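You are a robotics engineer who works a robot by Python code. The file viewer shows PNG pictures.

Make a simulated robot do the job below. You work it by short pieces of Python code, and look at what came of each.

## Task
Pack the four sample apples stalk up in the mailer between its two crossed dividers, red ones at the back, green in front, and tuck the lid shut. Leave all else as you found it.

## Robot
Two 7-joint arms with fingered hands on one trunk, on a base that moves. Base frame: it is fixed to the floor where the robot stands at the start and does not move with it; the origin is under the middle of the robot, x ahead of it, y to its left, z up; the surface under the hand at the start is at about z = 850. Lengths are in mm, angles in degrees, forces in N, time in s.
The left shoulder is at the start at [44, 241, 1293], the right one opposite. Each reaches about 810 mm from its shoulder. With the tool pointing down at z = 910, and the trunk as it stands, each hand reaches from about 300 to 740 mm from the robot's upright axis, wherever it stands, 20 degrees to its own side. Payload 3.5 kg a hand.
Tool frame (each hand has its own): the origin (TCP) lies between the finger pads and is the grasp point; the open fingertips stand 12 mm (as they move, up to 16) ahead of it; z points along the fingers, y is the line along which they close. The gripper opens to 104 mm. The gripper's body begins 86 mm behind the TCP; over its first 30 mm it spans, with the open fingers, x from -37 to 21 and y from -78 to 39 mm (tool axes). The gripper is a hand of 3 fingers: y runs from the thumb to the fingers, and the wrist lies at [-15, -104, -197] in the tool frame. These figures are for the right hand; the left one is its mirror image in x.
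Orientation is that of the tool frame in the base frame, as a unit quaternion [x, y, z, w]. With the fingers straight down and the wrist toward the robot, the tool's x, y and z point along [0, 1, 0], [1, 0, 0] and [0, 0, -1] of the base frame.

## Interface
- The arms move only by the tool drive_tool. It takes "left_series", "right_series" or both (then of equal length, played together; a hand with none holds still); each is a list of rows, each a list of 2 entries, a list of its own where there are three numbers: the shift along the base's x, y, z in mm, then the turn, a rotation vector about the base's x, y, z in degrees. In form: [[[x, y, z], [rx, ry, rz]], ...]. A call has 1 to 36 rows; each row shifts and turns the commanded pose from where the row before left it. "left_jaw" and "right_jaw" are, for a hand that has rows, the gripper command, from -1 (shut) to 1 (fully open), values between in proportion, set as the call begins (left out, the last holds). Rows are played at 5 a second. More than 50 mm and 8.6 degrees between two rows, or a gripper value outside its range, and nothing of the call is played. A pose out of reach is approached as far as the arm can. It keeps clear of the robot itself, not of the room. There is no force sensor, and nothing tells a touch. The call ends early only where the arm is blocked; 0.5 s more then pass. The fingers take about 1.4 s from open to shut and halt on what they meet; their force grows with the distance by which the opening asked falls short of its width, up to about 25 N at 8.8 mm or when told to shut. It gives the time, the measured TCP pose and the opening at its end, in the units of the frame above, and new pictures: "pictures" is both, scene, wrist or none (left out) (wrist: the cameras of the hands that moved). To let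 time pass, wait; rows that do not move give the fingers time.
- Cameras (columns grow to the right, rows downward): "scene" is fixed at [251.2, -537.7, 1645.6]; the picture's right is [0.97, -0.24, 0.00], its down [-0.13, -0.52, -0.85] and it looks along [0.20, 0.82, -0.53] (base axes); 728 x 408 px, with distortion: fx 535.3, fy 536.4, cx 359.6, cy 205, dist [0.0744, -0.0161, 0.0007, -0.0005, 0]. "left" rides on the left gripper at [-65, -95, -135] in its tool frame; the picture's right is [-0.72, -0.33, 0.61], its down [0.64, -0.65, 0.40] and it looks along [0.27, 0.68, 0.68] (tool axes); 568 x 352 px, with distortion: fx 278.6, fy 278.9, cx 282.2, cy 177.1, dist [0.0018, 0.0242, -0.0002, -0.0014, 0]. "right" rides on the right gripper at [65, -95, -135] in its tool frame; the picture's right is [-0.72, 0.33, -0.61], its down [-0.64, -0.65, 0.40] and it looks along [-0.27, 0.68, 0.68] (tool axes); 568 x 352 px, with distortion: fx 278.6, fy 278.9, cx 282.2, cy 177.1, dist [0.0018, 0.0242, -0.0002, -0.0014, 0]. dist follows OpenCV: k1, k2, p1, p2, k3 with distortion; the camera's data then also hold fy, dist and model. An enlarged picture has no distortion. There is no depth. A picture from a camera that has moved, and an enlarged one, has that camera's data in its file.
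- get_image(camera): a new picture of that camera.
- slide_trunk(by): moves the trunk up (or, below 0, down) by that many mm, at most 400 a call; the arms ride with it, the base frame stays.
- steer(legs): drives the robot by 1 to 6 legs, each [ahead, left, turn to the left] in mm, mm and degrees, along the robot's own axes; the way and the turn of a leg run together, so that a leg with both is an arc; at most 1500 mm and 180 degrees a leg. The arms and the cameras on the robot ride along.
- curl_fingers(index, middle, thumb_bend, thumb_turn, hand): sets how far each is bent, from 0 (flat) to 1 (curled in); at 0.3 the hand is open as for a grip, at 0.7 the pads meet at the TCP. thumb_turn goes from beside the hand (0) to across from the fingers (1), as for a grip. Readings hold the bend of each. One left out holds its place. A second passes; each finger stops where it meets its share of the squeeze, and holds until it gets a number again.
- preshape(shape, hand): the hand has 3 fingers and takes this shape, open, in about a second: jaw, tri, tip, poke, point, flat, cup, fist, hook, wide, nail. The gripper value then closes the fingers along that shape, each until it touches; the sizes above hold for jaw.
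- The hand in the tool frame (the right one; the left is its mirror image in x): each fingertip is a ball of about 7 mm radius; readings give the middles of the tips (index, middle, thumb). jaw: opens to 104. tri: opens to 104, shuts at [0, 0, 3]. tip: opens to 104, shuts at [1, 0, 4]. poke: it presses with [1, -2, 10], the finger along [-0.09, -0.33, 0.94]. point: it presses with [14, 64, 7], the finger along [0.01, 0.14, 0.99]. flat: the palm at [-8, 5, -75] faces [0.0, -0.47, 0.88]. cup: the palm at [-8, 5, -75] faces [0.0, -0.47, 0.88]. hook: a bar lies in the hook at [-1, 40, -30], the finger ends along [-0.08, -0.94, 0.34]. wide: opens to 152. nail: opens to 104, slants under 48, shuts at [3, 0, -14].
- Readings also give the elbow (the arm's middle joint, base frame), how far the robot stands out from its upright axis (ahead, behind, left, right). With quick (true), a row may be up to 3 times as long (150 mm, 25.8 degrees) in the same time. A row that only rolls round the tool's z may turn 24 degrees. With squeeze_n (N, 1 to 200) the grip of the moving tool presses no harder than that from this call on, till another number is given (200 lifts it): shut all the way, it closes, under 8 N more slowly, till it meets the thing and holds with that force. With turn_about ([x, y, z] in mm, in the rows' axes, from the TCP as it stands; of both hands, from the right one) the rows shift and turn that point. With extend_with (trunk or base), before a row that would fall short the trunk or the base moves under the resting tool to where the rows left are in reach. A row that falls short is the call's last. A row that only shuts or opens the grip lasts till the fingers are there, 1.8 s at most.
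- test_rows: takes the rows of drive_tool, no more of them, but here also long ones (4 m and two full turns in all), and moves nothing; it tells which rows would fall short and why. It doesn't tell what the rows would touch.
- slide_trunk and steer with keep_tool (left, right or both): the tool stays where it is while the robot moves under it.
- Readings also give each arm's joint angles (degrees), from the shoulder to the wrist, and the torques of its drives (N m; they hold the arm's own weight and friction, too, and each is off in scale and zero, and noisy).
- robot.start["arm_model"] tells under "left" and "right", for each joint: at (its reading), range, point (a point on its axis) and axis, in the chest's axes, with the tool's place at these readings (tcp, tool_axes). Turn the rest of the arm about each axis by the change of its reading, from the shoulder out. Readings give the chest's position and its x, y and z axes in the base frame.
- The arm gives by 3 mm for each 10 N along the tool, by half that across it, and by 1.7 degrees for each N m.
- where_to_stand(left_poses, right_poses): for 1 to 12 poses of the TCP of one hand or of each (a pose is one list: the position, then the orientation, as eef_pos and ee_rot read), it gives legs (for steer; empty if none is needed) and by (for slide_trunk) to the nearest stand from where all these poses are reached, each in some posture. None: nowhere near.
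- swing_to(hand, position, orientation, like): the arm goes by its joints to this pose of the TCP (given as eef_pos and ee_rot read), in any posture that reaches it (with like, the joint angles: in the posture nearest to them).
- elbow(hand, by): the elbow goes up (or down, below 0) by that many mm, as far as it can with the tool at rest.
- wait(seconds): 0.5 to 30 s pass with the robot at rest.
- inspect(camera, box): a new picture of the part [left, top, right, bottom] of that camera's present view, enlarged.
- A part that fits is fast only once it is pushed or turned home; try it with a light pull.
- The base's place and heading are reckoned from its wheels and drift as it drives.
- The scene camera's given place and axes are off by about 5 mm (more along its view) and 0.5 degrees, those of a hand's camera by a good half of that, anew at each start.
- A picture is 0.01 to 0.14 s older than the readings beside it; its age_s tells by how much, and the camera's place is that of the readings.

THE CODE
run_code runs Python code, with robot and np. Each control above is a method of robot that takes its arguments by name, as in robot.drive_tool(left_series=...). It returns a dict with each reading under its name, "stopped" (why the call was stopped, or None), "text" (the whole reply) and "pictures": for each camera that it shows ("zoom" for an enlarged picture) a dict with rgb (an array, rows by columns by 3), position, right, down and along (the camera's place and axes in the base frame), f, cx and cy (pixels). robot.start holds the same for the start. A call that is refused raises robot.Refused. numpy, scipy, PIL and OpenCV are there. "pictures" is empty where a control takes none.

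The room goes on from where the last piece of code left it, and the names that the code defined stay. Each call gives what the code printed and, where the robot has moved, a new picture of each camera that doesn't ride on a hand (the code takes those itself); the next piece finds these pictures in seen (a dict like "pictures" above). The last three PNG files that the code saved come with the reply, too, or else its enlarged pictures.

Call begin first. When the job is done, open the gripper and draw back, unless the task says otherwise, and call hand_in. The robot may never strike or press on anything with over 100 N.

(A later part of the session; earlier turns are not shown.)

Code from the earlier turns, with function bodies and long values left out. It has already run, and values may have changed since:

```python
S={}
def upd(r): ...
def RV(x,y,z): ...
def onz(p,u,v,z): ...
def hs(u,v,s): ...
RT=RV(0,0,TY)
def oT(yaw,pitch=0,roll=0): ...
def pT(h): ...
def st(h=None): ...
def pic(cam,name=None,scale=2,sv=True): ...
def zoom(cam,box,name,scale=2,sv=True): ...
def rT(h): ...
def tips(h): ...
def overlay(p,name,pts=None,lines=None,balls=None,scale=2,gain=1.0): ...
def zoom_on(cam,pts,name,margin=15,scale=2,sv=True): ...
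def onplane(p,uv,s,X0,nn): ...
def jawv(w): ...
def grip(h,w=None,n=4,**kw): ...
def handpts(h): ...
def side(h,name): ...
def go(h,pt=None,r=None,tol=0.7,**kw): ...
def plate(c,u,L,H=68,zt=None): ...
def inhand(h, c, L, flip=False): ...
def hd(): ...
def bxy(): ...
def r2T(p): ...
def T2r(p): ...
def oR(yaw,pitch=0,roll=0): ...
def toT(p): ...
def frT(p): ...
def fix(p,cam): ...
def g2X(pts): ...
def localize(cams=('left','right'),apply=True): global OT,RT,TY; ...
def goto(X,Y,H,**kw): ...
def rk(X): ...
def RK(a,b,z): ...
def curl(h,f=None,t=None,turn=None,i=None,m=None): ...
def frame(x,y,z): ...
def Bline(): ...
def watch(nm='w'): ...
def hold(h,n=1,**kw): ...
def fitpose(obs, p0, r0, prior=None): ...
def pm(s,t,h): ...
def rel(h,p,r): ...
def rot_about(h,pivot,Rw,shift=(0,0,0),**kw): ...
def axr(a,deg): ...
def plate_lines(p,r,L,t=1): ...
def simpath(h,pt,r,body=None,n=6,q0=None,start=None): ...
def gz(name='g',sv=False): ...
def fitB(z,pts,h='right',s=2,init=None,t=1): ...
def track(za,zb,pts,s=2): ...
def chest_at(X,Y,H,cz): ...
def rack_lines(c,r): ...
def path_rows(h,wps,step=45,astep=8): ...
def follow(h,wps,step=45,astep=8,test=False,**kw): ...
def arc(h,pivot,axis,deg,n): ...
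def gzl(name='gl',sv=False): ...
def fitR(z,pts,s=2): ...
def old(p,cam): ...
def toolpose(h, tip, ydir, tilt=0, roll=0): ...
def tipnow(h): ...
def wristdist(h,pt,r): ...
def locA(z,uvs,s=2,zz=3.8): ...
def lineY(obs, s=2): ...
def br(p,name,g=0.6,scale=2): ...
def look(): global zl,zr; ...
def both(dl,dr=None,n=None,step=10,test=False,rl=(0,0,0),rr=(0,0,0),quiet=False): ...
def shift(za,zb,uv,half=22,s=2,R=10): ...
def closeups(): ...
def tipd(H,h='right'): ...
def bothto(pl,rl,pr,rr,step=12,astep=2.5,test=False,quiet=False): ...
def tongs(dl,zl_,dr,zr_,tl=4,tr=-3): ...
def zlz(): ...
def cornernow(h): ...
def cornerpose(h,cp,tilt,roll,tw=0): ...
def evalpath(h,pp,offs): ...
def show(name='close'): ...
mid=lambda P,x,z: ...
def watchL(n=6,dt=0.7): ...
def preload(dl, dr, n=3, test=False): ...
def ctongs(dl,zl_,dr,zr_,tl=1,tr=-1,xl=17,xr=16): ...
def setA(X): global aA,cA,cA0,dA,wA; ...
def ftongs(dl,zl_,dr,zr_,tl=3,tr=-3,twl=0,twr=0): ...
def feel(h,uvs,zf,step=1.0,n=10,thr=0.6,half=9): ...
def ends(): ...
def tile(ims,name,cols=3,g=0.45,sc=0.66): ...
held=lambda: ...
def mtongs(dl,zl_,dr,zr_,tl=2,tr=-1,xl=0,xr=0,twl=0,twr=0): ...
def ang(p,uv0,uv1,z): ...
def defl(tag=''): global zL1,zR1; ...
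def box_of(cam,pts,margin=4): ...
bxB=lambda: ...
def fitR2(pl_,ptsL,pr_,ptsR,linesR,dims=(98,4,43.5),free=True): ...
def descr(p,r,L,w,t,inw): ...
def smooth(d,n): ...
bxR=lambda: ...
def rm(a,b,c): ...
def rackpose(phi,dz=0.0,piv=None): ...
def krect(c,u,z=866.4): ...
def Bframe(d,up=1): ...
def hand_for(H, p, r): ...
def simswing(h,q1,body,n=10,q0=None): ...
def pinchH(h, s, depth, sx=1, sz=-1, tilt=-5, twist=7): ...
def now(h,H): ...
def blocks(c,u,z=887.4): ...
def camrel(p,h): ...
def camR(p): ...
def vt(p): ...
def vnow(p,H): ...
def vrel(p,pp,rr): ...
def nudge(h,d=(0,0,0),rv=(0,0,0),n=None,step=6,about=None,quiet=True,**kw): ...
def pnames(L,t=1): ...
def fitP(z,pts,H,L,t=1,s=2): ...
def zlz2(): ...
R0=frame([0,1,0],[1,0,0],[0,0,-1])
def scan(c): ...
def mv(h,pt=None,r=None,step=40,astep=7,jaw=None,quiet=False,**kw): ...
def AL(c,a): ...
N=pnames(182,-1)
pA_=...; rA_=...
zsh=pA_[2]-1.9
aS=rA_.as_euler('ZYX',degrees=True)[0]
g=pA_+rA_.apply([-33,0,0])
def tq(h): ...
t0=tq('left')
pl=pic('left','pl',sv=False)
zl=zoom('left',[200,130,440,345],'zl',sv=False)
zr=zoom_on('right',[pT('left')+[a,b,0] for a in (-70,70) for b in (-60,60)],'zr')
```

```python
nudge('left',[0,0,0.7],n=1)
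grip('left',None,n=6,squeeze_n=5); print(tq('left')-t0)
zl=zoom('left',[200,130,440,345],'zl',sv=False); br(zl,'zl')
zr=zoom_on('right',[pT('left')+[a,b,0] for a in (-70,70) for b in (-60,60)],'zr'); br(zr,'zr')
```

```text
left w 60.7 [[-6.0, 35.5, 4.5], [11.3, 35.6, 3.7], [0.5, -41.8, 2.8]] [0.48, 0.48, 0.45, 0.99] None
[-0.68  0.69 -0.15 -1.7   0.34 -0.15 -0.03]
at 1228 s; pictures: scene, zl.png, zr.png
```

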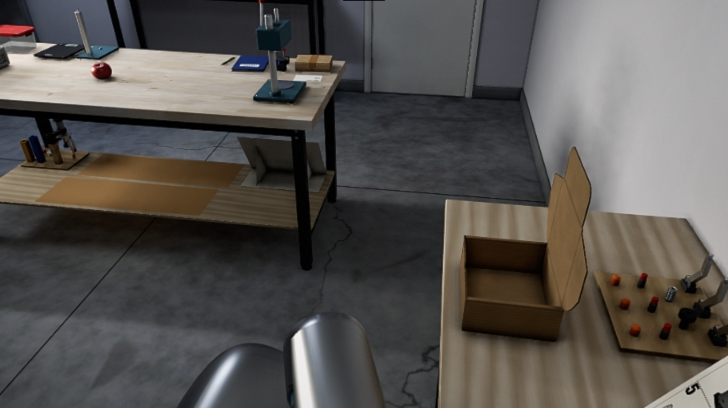

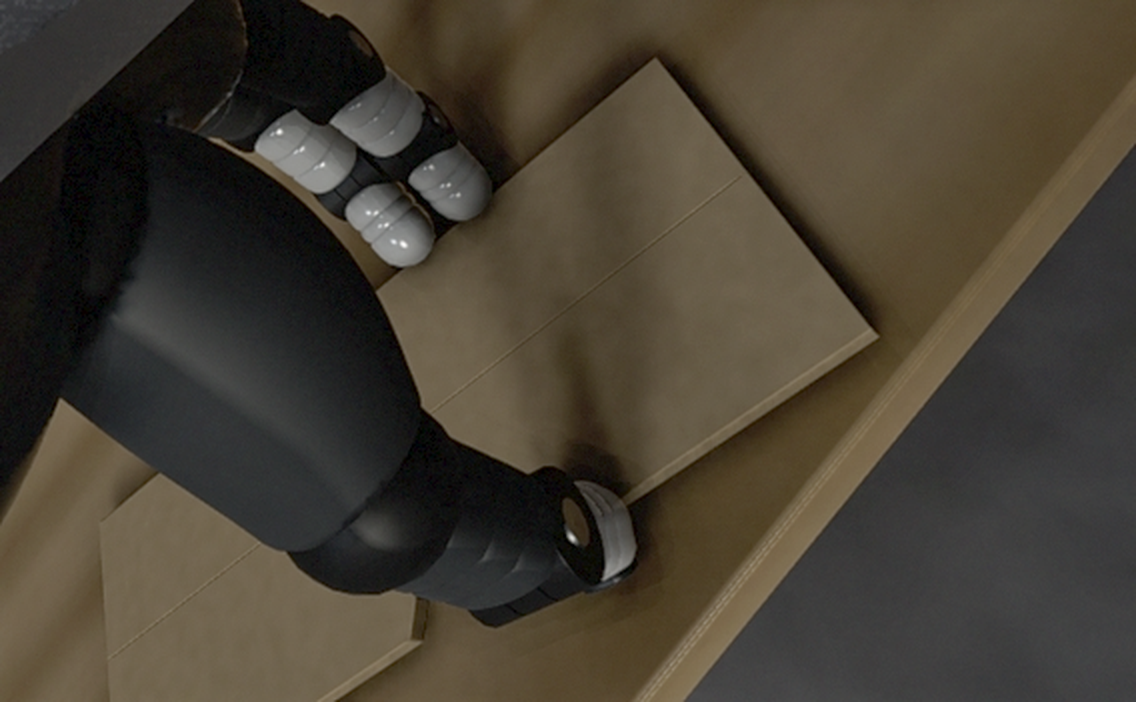

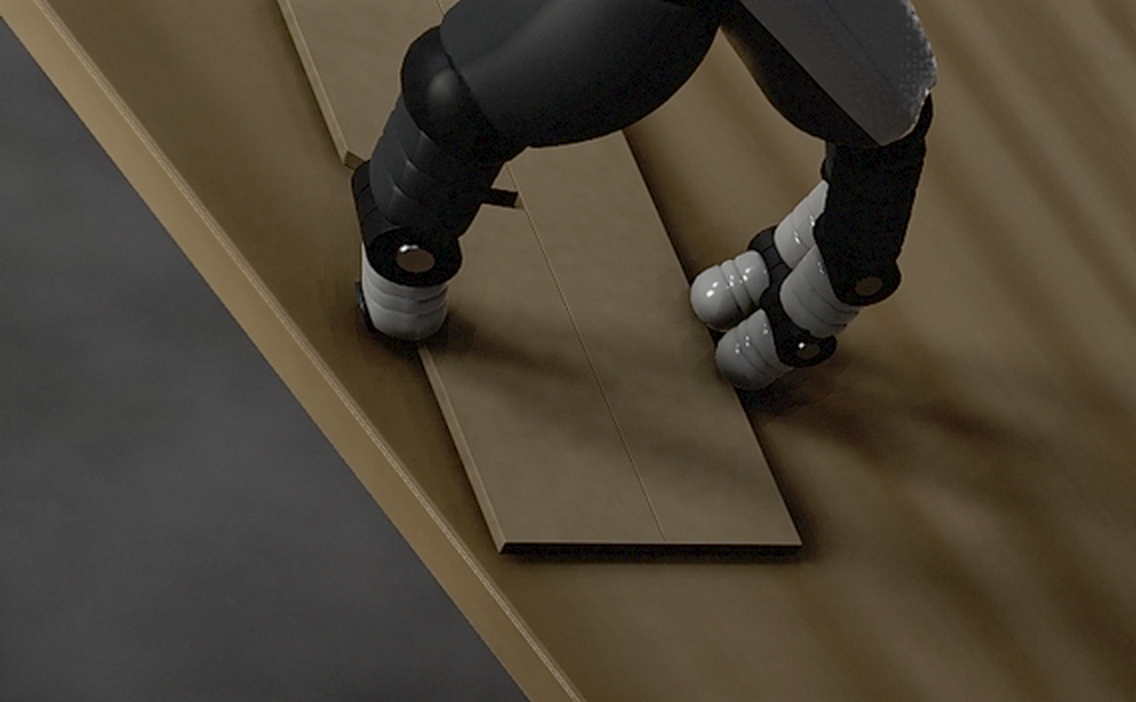

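```python
z0=zl
nudge('left',[0,0,2.5],n=2); hold('left',1); print(tq('left')-t0,pT('left'))
tgt=np.array([595,35,0])-pT('left'); tgt[2]=0
print(robot.test_rows(left_series=[[(RT.apply(tgt)/24).tolist(),[0,0,-72.6/24]]]*24)['text'])
nudge('left',tgt/2,rv=[0,0,-36.3],n=14); hold('left',1); st('left'); print(S['left_fingertips'],tq('left'))
zl=zoom('left',[200,130,440,345],'zl',sv=False); br(zl,'zl')
zr=zoom_on('right',[pT('left')+[a,b,0] for a in (-70,90) for b in (-60,60)],'zr'); br(zr,'zr')
```

```text
[-0.79  0.69  0.04 -2.12  0.23 -0.29 -0.03] [616.62 -23.9  233.3 ]
every row is in reach
left fingertips at the last pose, as now bent (base frame): [[541.0, -237.0, 229.0], [556.0, -247.0, 229.0], [573.0, -180.0, 230.0]]
left T [606.    5.9 234.2] ypr [-53.2   0.1   0.2] w 50.6 q [63, 8, -103, 45, 1, -10, 61] elb [459. 247. 644.] stop None
[[-6.5, 29.5, 3.8], [11.2, 32.0, 4.0], [-1.9, -35.6, 3.0]] [ 9.3  -0.68  0.51  1.31 -0.02  0.02  0.  ]
at 1232 s; pictures: scene, zl.png, zr.png
```

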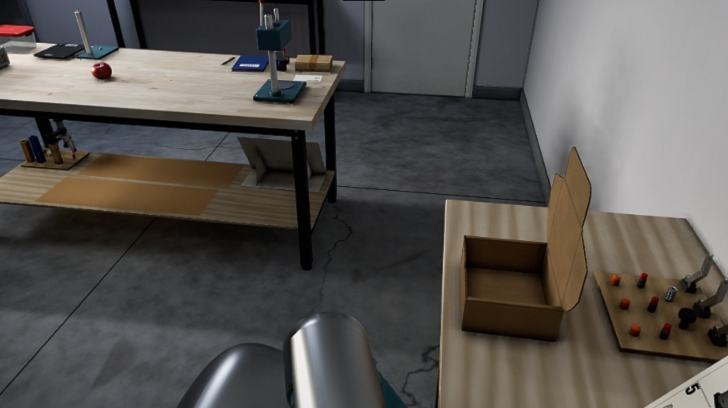

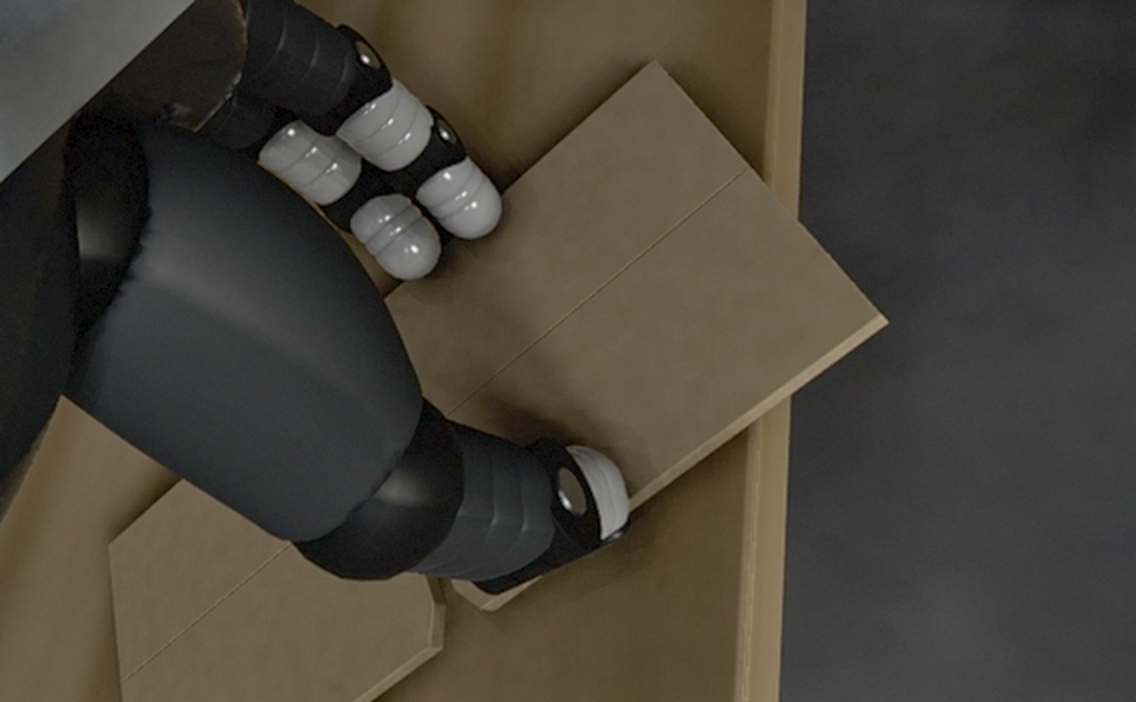

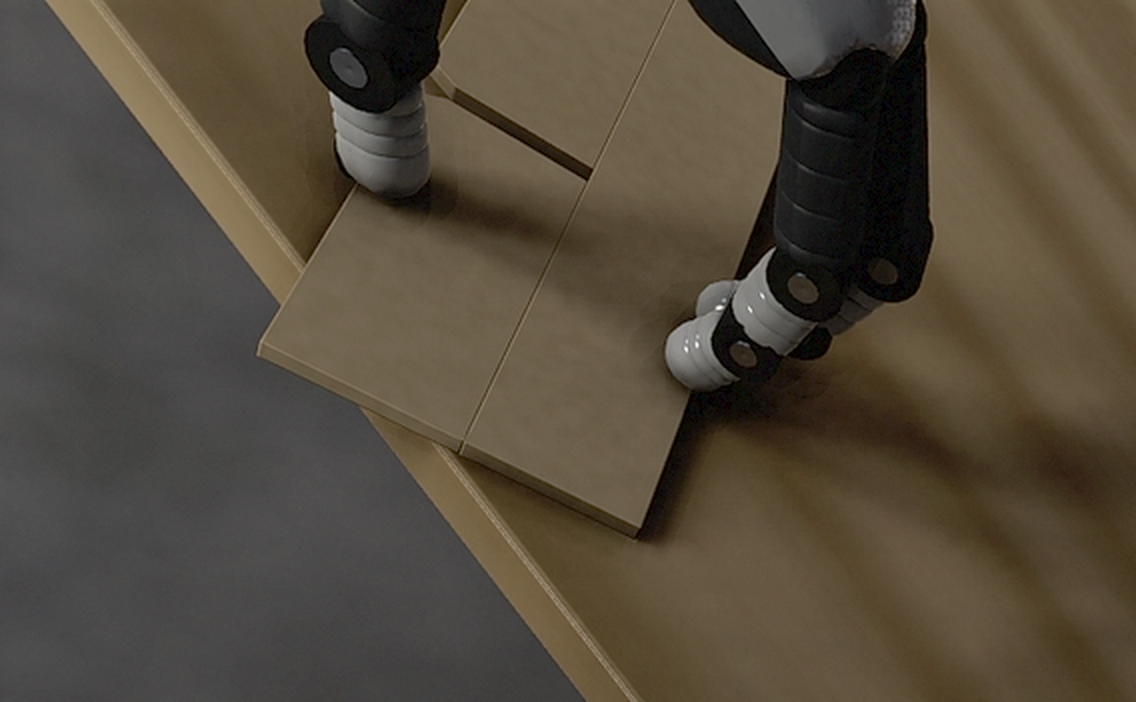

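```python
nudge('left',[0,0,3],n=1); grip('left',84,n=3); nudge('left',[0,0,-4.5],n=3); hold('left',1); print(pT('left'),tq('left'))
grip('left',63,n=4,squeeze_n=4); print(pT('left'),tq('left'))
nudge('left',tgt/2,rv=[0,0,-36.3],n=14); hold('left',1); st('left'); print(S['left_fingertips'],tq('left'))
zl=zoom('left',[200,130,440,345],'zl',sv=False); br(zl,'zl')
zr=zoom_on('right',[pT('left')+[a,b,0] for a in (-70,120) for b in (-60,60)],'zr'); br(zr,'zr')
```

```text
left w 85.3 [[-5.3, 49.8, 3.8], [11.3, 49.1, 3.7], [1.3, -50.0, 3.2]] [0.38, 0.38, 0.38, 0.99] None
[606.01   5.96 231.8 ] [ 8.2  -1.33  1.05  1.88 -0.11  0.24  0.07]
left w 64.6 [[-6.1, 39.5, 4.3], [11.2, 39.4, 4.0], [0.5, -39.1, 2.6]] [0.45, 0.45, 0.46, 0.99] None
[605.35   5.46 231.9 ] [ 9.21 -0.73  0.95  1.43 -0.06  0.06  0.05]
left T [595.1  33.1 232.6] ypr [-89.7  -0.    0. ] w 63.7 q [71, 2, -129, 27, -1, 26, 59] elb [478. 221. 666.] stop None
[[-6.1, 39.5, 4.3], [10.6, 39.1, 3.2], [0.4, -39.2, 2.7]] [ 9.99 -0.1   0.17 -0.43 -0.06 -0.03  0.02]
at 1241 s; pictures: scene, zl.png, zr.png
```

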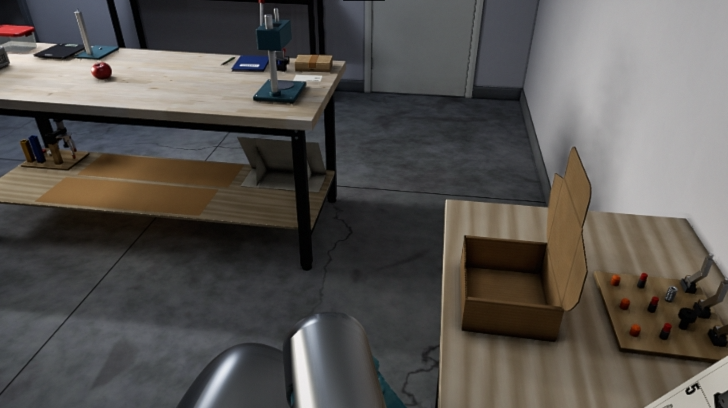

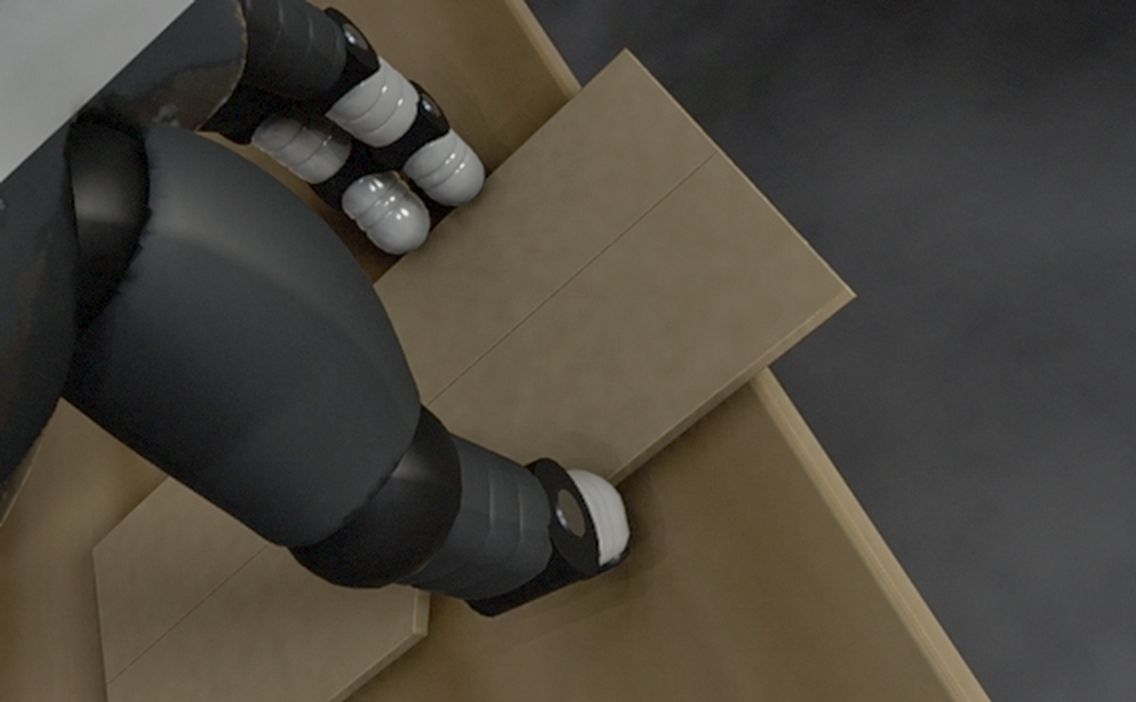

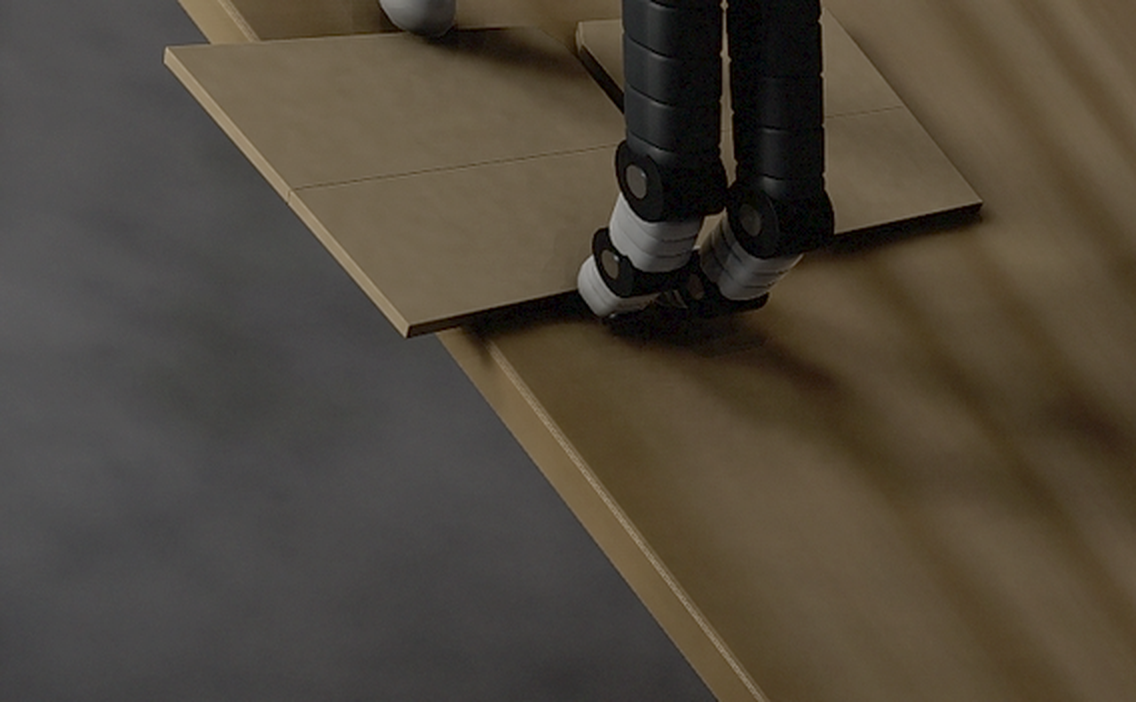

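```python
pA_,rA_=fitpose([(zl,N[k],uv,2) for k,uv in dict(a=(847,289),m=(627,49),g=(94,548),f=(106,685),n=(716,153),c=(413,633)).items()],pT('left')+[33,0,-10],RV(-90,0,0),prior=[0,0,0,0.3,0.3,0])
print(pA_,rA_.as_euler('ZYX',degrees=True),vt(zl)[0])
print([onz(zl,*hs(*uv,2),zsh) for uv in ((507,0),(566,97),(752,388),(955,700))])
HLA=vrel(zl,pA_,rA_); print(HLA[0],HLA[1].as_matrix())
```

```text
fit rms 0.64 max 2.0
[628.82  34.7  220.94] [  3.24   0.48 -90.46] [594.16  33.97 231.47]
[array([555.43, -45.25, 220.42]), array([556.45,  -8.17, 220.42]), array([557.25,  66.72, 220.42]), array([557.37, 113.82, 220.42])]
[34.66 -0.66 10.51] [[ 1.   -0.01 -0.05]
 [-0.05  0.01 -1.  ]
 [ 0.01  1.    0.01]]
at 1241 s; pictures: none, as the robot has not moved
```

```python
nudge('left',[-30,0,0],rv=[0,0,-3],n=10); hold('left',1); st('left'); print(S['left_fingertips'],tq('left'))
z0=zoom('left',[200,130,440,345],'z0',sv=False); print(shift(zl,z0,(830,285)),vt(z0)[0])
nudge('left',[-25,0,0],n=10); hold('left',1); st('left'); print(S['left_fingertips'],tq('left'))
zl=zoom('left',[200,130,440,345],'zl',sv=False); overlay(zl,'zl',lines=plate_lines(*vnow(zl,HLA),182,-1)+[[[557,-60,zsh],[557,130,zsh]]],gain=1.6); print(vnow(zl,HLA)[0])
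zr=zoom_on('right',[pT('left')+[a,b,0] for a in (-70,130) for b in (-60,60)],'zr'); br(zr,'zr')
```

```text
left T [565.8  34.  231.4] ypr [-92.8   0.2  -0.1] w 63.3 q [72, 7, -126, 40, -7, 20, 59] elb [489. 244. 668.] stop None
[[-6.2, 39.0, 4.1], [10.6, 39.1, 3.2], [-0.1, -39.8, 2.9]] [ 9.26  0.42  0.49  0.41 -0.01  0.22  0.06]
[-0.74  4.77  0.99] [565.26  34.15 231.98]
left T [539.1  35.6 230.4] ypr [-92.8   0.   -0.1] w 62.1 q [72, 9, -126, 48, -8, 14, 58] elb [491. 260. 669.] stop None
[[-6.2, 39.0, 4.1], [10.6, 39.1, 3.2], [0.9, -38.6, 2.6]] [11.03 -0.69  1.1   0.64  0.1   0.26  0.1 ]
[574.49  32.62 219.84]
at 1247 s; pictures: scene, zl.png, zr.png
```

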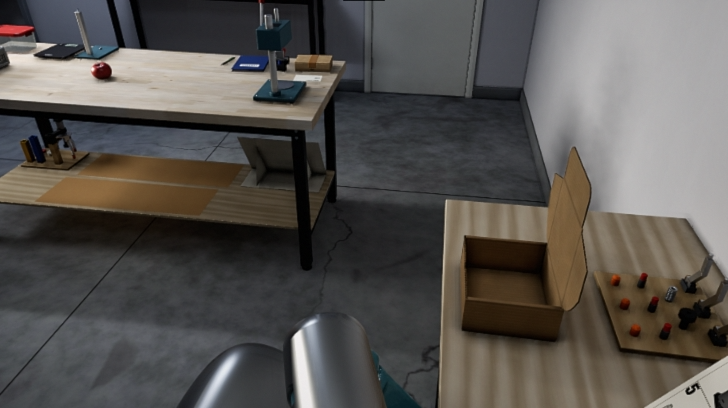

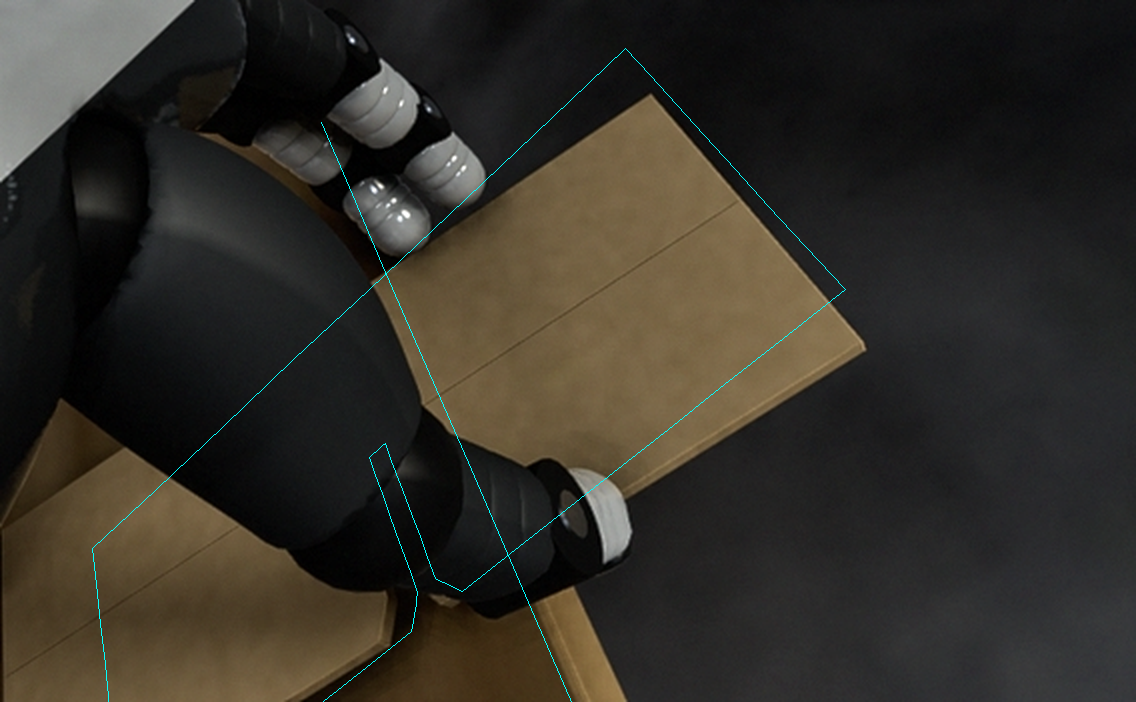

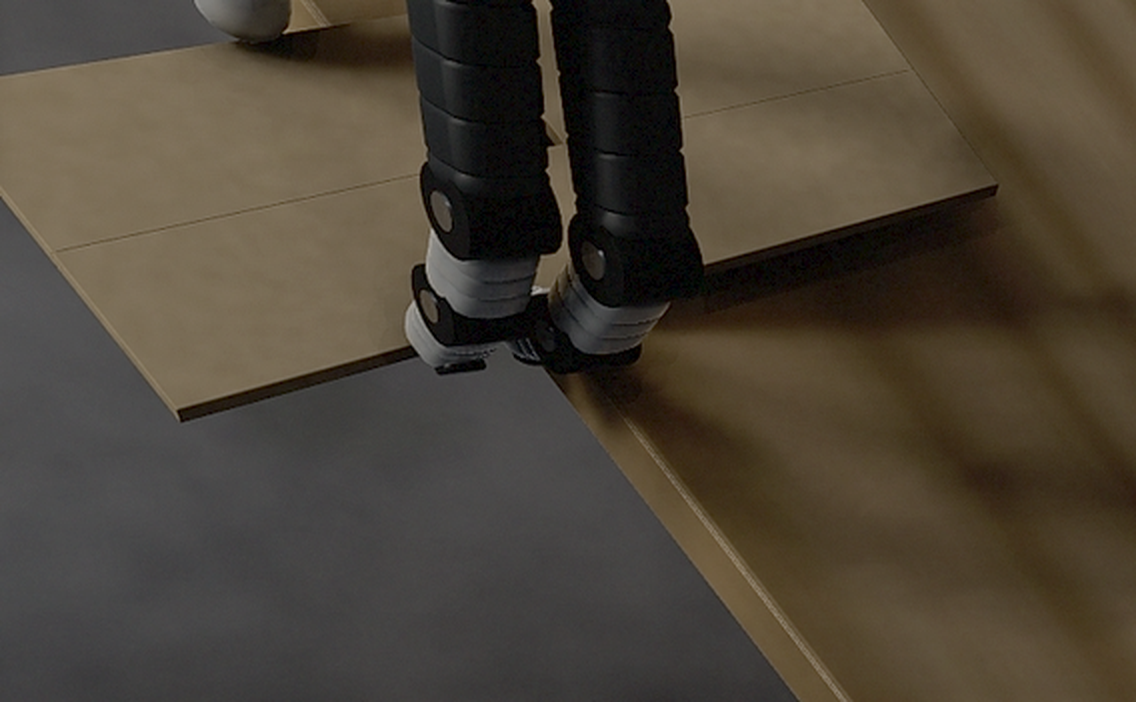

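```python
p_,r_=fitpose([(zl,N[k],uv,2) for k,uv in dict(a=(862,341),m=(652,94),g=(2,530),f=(4,678),n=(737,203),c=(378,641)).items()],pA_-[55,0,0],rA_)
print(p_,r_.as_matrix())
print([onz(zl,*hs(*uv,2),zsh) for uv in ((548,612),(590,700))], tips('left'))
```

```text
fit rms 0.83 max 2.2
[576.57  33.29 225.8 ] [[ 0.98  0.2   0.02]
 [-0.01 -0.01  1.  ]
 [ 0.2  -0.98 -0.01]]
[array([554.31,  77.65, 220.42]), array([553.84,  91.95, 220.42])] [[530.95  -3.08 226.33]
 [547.73  -4.   227.2 ]
 [541.84  74.08 227.78]]
at 1247 s; pictures: none, as the robot has not moved
```

```python
nudge('left',[0,0,9],n=9); grip('left',90,n=3); nudge('left',[0,0,6],n=2); hold('left',2)
zl=zoom('left',[160,110,450,350],'zl',sv=False); br(zl,'zl')
zr=zoom_on('right',[pT('left')+[a,b,-20] for a in (-70,130) for b in (-60,60)],'zr'); br(zr,'zr')
```

```text
left w 88.7 [[-5.6, 52.0, 3.9], [10.7, 51.8, 4.6], [0.0, -53.2, 2.8]] [0.36, 0.35, 0.36, 0.98] None
at 1251 s; pictures: scene, zl.png, zr.png
```

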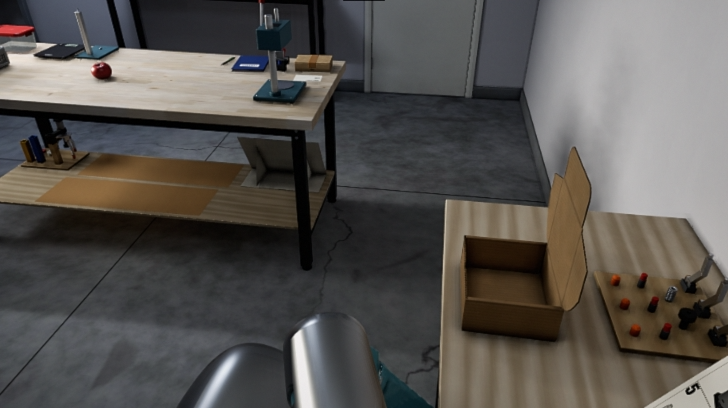

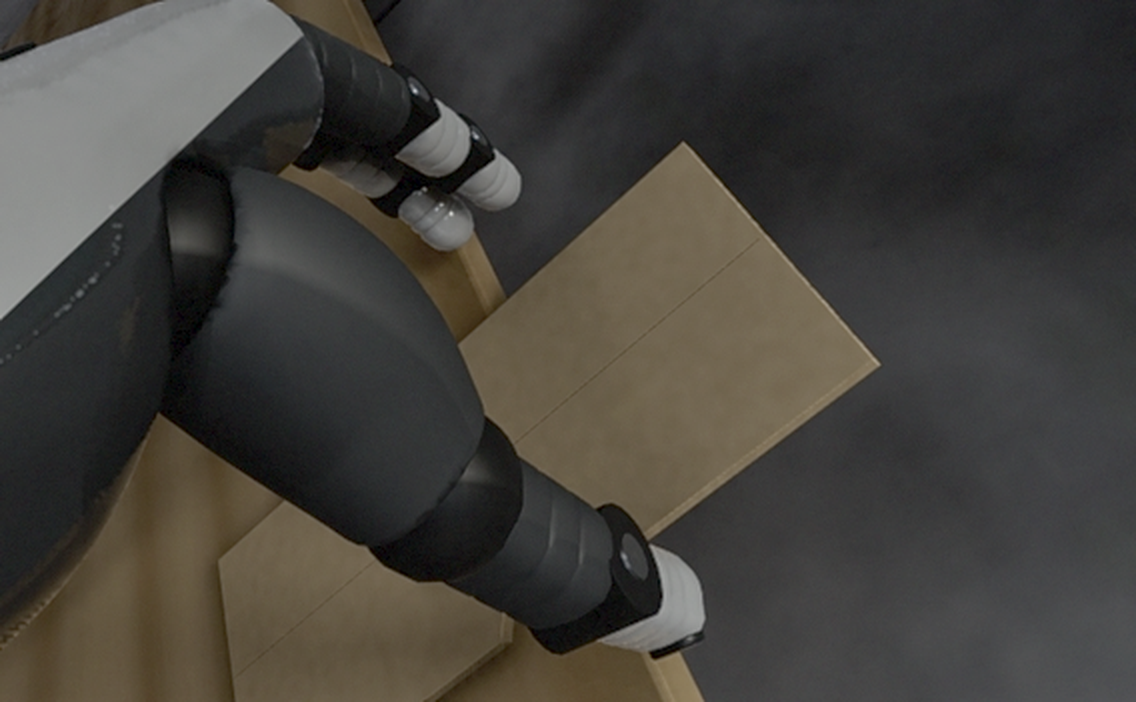

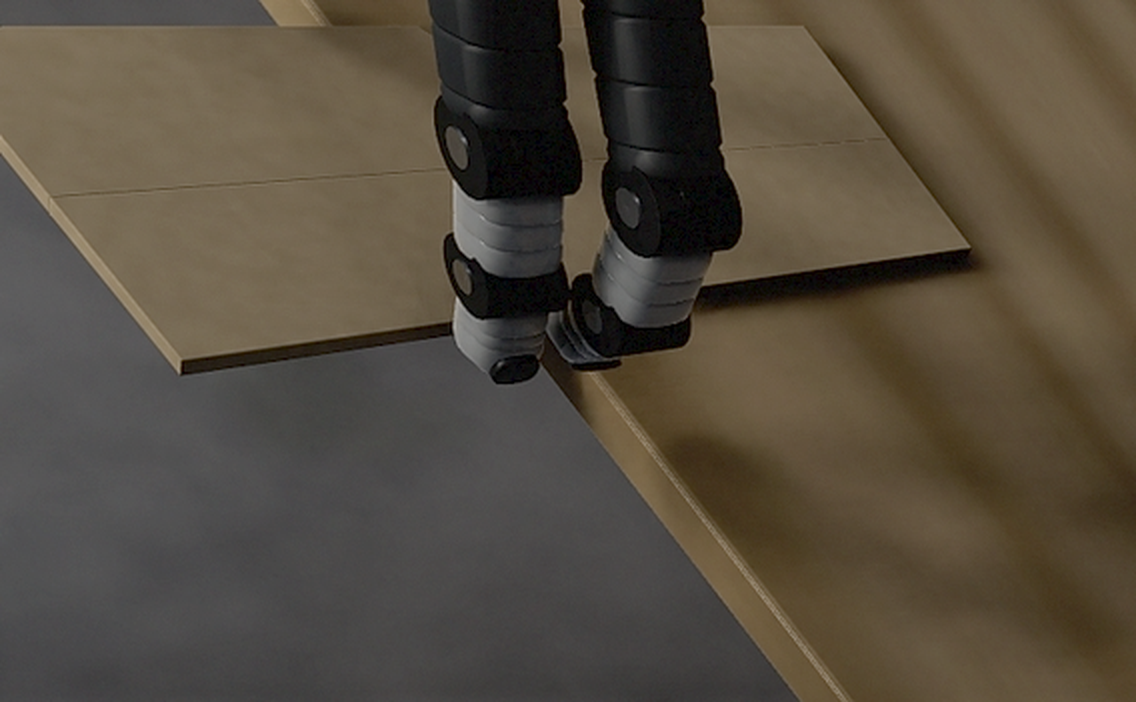

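```python
pA_,rA_=fitpose([(zl,N[k],uv,2) for k,uv in dict(a=(875,359),m=(684,142),g=(218,561),f=(233,677),n=(760,238),c=(500,636)).items()],p_-[0,0,4],RV(-90,0,0),prior=[0,0,0,2,2,0])
print(pA_,rA_.as_euler('ZYX',degrees=True),vt(zl)[0],pT('left'))
edge=[onz(zl,*hs(*uv,2),pA_[2]-1.9) for uv in ((345,0),(492,315),(650,660),(668,700))]; print(edge)
aA_=rA_.as_euler('ZYX',degrees=True)[0]
t_,r_=vt(zl); g=pA_+rA_.apply([-45.5,0,0])
dyaw=(aA_-90)-(r_*R0.inv()).as_euler('ZYX',degrees=True)[0]; print(g,dyaw)
nudge('left',[g[0]-t_[0],g[1]-t_[1],0],rv=[0,0,dyaw],n=3); hold('left',1)
zl=zoom('left',[160,110,450,350],'zl',sv=False); t_,r_=vt(zl); print(t_)
nudge('left',[g[0]-t_[0],g[1]-t_[1],g[2]+2.0-t_[2]],step=3); hold('left',2); print(tq('left'))
zl=zoom('left',[160,110,450,350],'zl',sv=False); print(vt(zl)[0],pT('left')); overlay(zl,'zl',lines=plate_lines(pA_,rA_,182,-1),gain=1.6)
zr=zoom_on('right',[pT('left')+[a,b,0] for a in (-60,60) for b in (-60,60)],'zr'); br(zr,'zr')
```

```text
fit rms 0.88 max 2.4
[578.04  33.63 220.87] [ -0.08  -0.02 -90.37] [539.74  34.5  245.16] [540.34  34.17 246.9 ]
[array([ 554.24, -185.55,  218.97]), array([555.17,  -3.58, 218.97]), array([556.21,  86.86, 218.97]), array([556.35,  94.1 , 218.97])]
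[532.54  33.69 220.85] 2.684275586034815
[532.46  33.63 246.3 ]
[10.15  0.33  1.3   1.08  0.09  0.27  0.11]
[530.33  33.82 221.94] [531.97  33.31 222.8 ]
at 1255 s; pictures: scene, zl.png, zr.png
```

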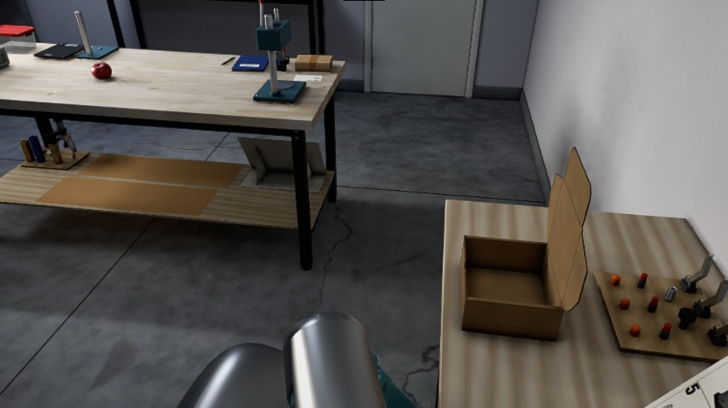

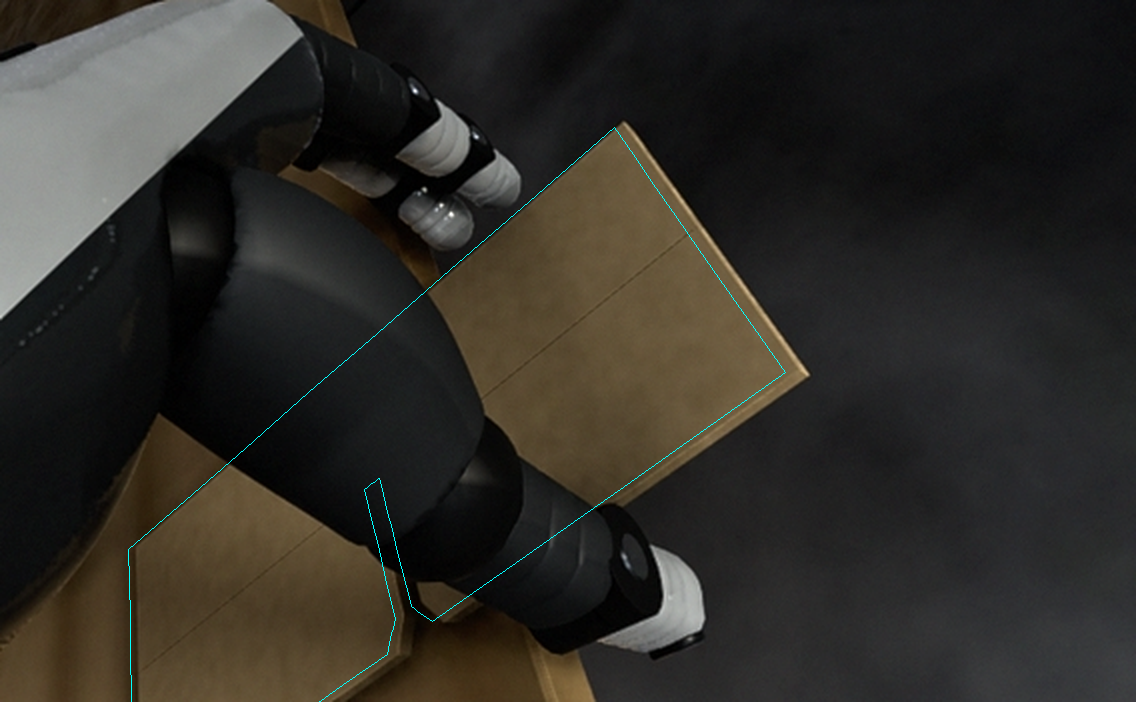

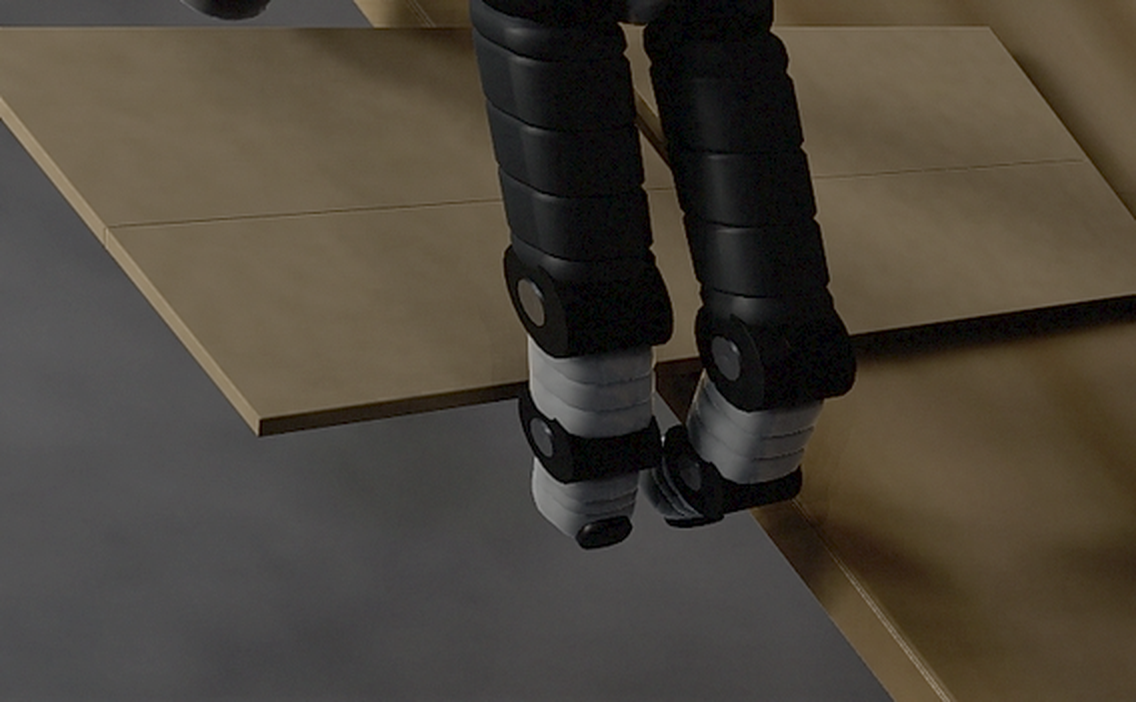

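```python
def zA(n='zl'): return zoom('left',[160,110,450,350],n,sv=False)
grip('left',74,n=3); grip('left',None,n=6,squeeze_n=6)
z0=zA('z0'); br(z0,'z0')
nudge('left',[0,0,14],n=7); nudge('left',[45,0,4],n=9); hold('left',2); print(S['left_gripper_width'],S['left_fingertips'])
zl=zA(); br(zl,'zl'); print([shift(z0,zl,uv) for uv in ((790,372),(622,135),(690,235))])
zr=zoom_on('right',[pT('left')+[a,b,0] for a in (-60,140) for b in (-60,60)],'zr'); br(zr,'zr')
```

```text
left w 73.0 [[-5.5, 44.2, 4.5], [11.1, 45.2, 4.4], [0.3, -44.0, 2.8]] [0.42, 0.41, 0.43, 0.99] None
left w 64.1 [[-5.6, 39.7, 4.1], [10.2, 39.4, 3.2], [0.5, -39.9, 3.3]] [0.45, 0.45, 0.46, 0.99] None
64.1 [[-5.6, 39.7, 4.1], [10.5, 39.5, 3.2], [0.5, -39.9, 3.3]]
[array([1.27, 1.79, 0.98]), array([1.23, 0.94, 0.99]), array([0.94, 1.1 , 0.99])]
at 1263 s; pictures: scene, z0.png, zl.png, zr.png
```

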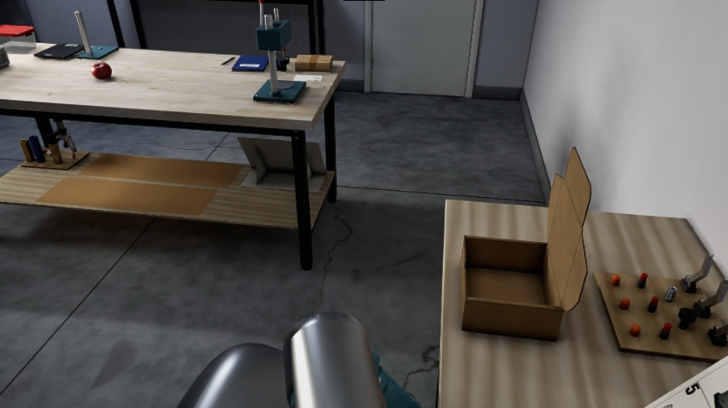

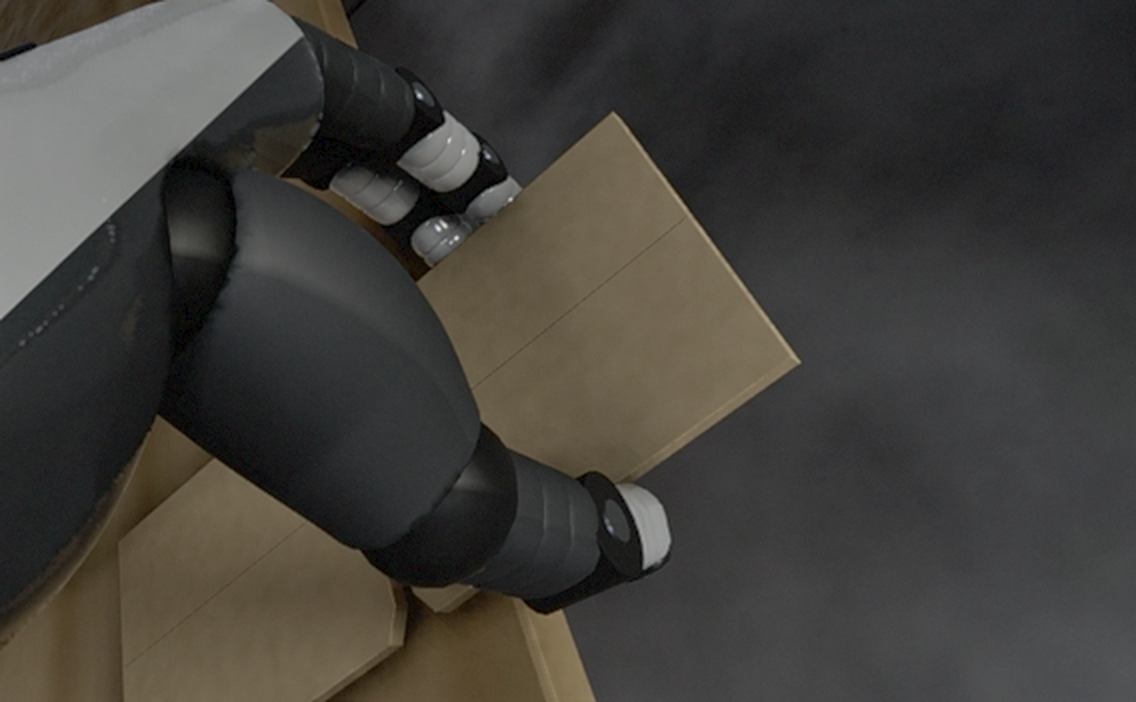

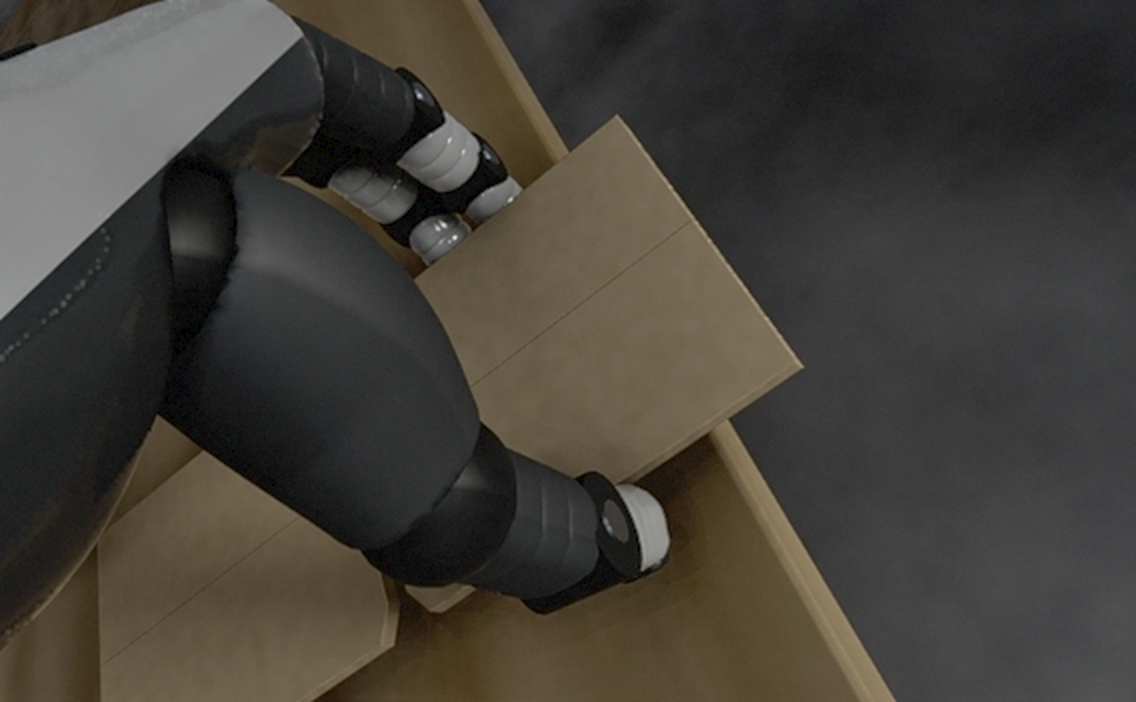

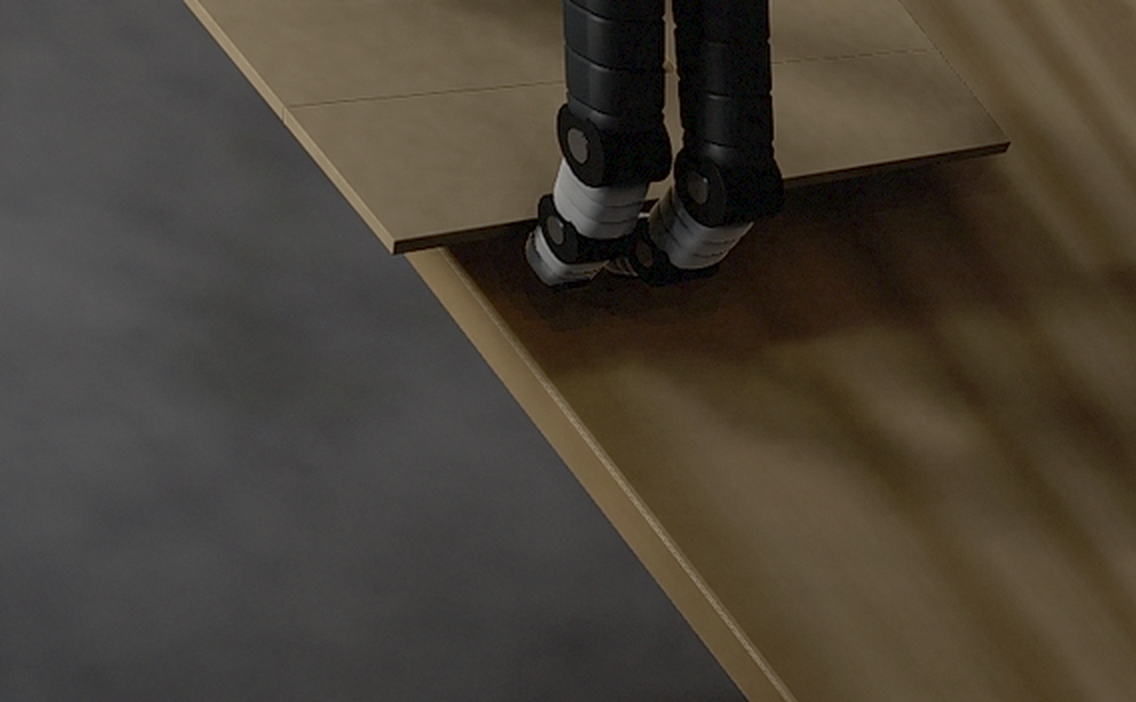

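```python
HLA=fitP(zl,dict(a=(798,360),m=(617,117),g=(97,541),f=(101,666),n=(691,222),c=(385,640)),(np.array([47,0,1.]),HLA[1]),182,t=-1); print(HLA[1].as_matrix())
z0=zl
upd(robot.wait(seconds=20)); print(S['left_gripper_width'],S['left_fingertips'])
zl=zA(); print([shift(z0,zl,uv) for uv in ((790,372),(622,135),(110,560),(385,620))])
overlay(zl,'zl',lines=plate_lines(*vnow(zl,HLA),182,-1),gain=1.6)
```

```text
fit rms 0.75 max 1.5
in hand: centre [45.69  1.53 -2.77] long [ 1.   -0.01 -0.06] width [-0.01 -1.    0.06] | T [623.57  32.35 242.49] [  0.44  -3.52 -93.26]
[[ 1.    0.06 -0.01]
 [-0.01  0.06 -1.  ]
 [-0.06  1.    0.06]]
62.3 [[-5.6, 39.7, 4.1], [10.5, 39.5, 3.2], [0.5, -39.9, 3.3]]
[array([ 0.11, -2.36,  0.99]), array([-0.19, -1.02,  0.99]), array([ 1.97, -2.8 ,  0.97]), array([0.83, 0.26, 0.97])]
at 1283 s; pictures: scene, zl.png
```

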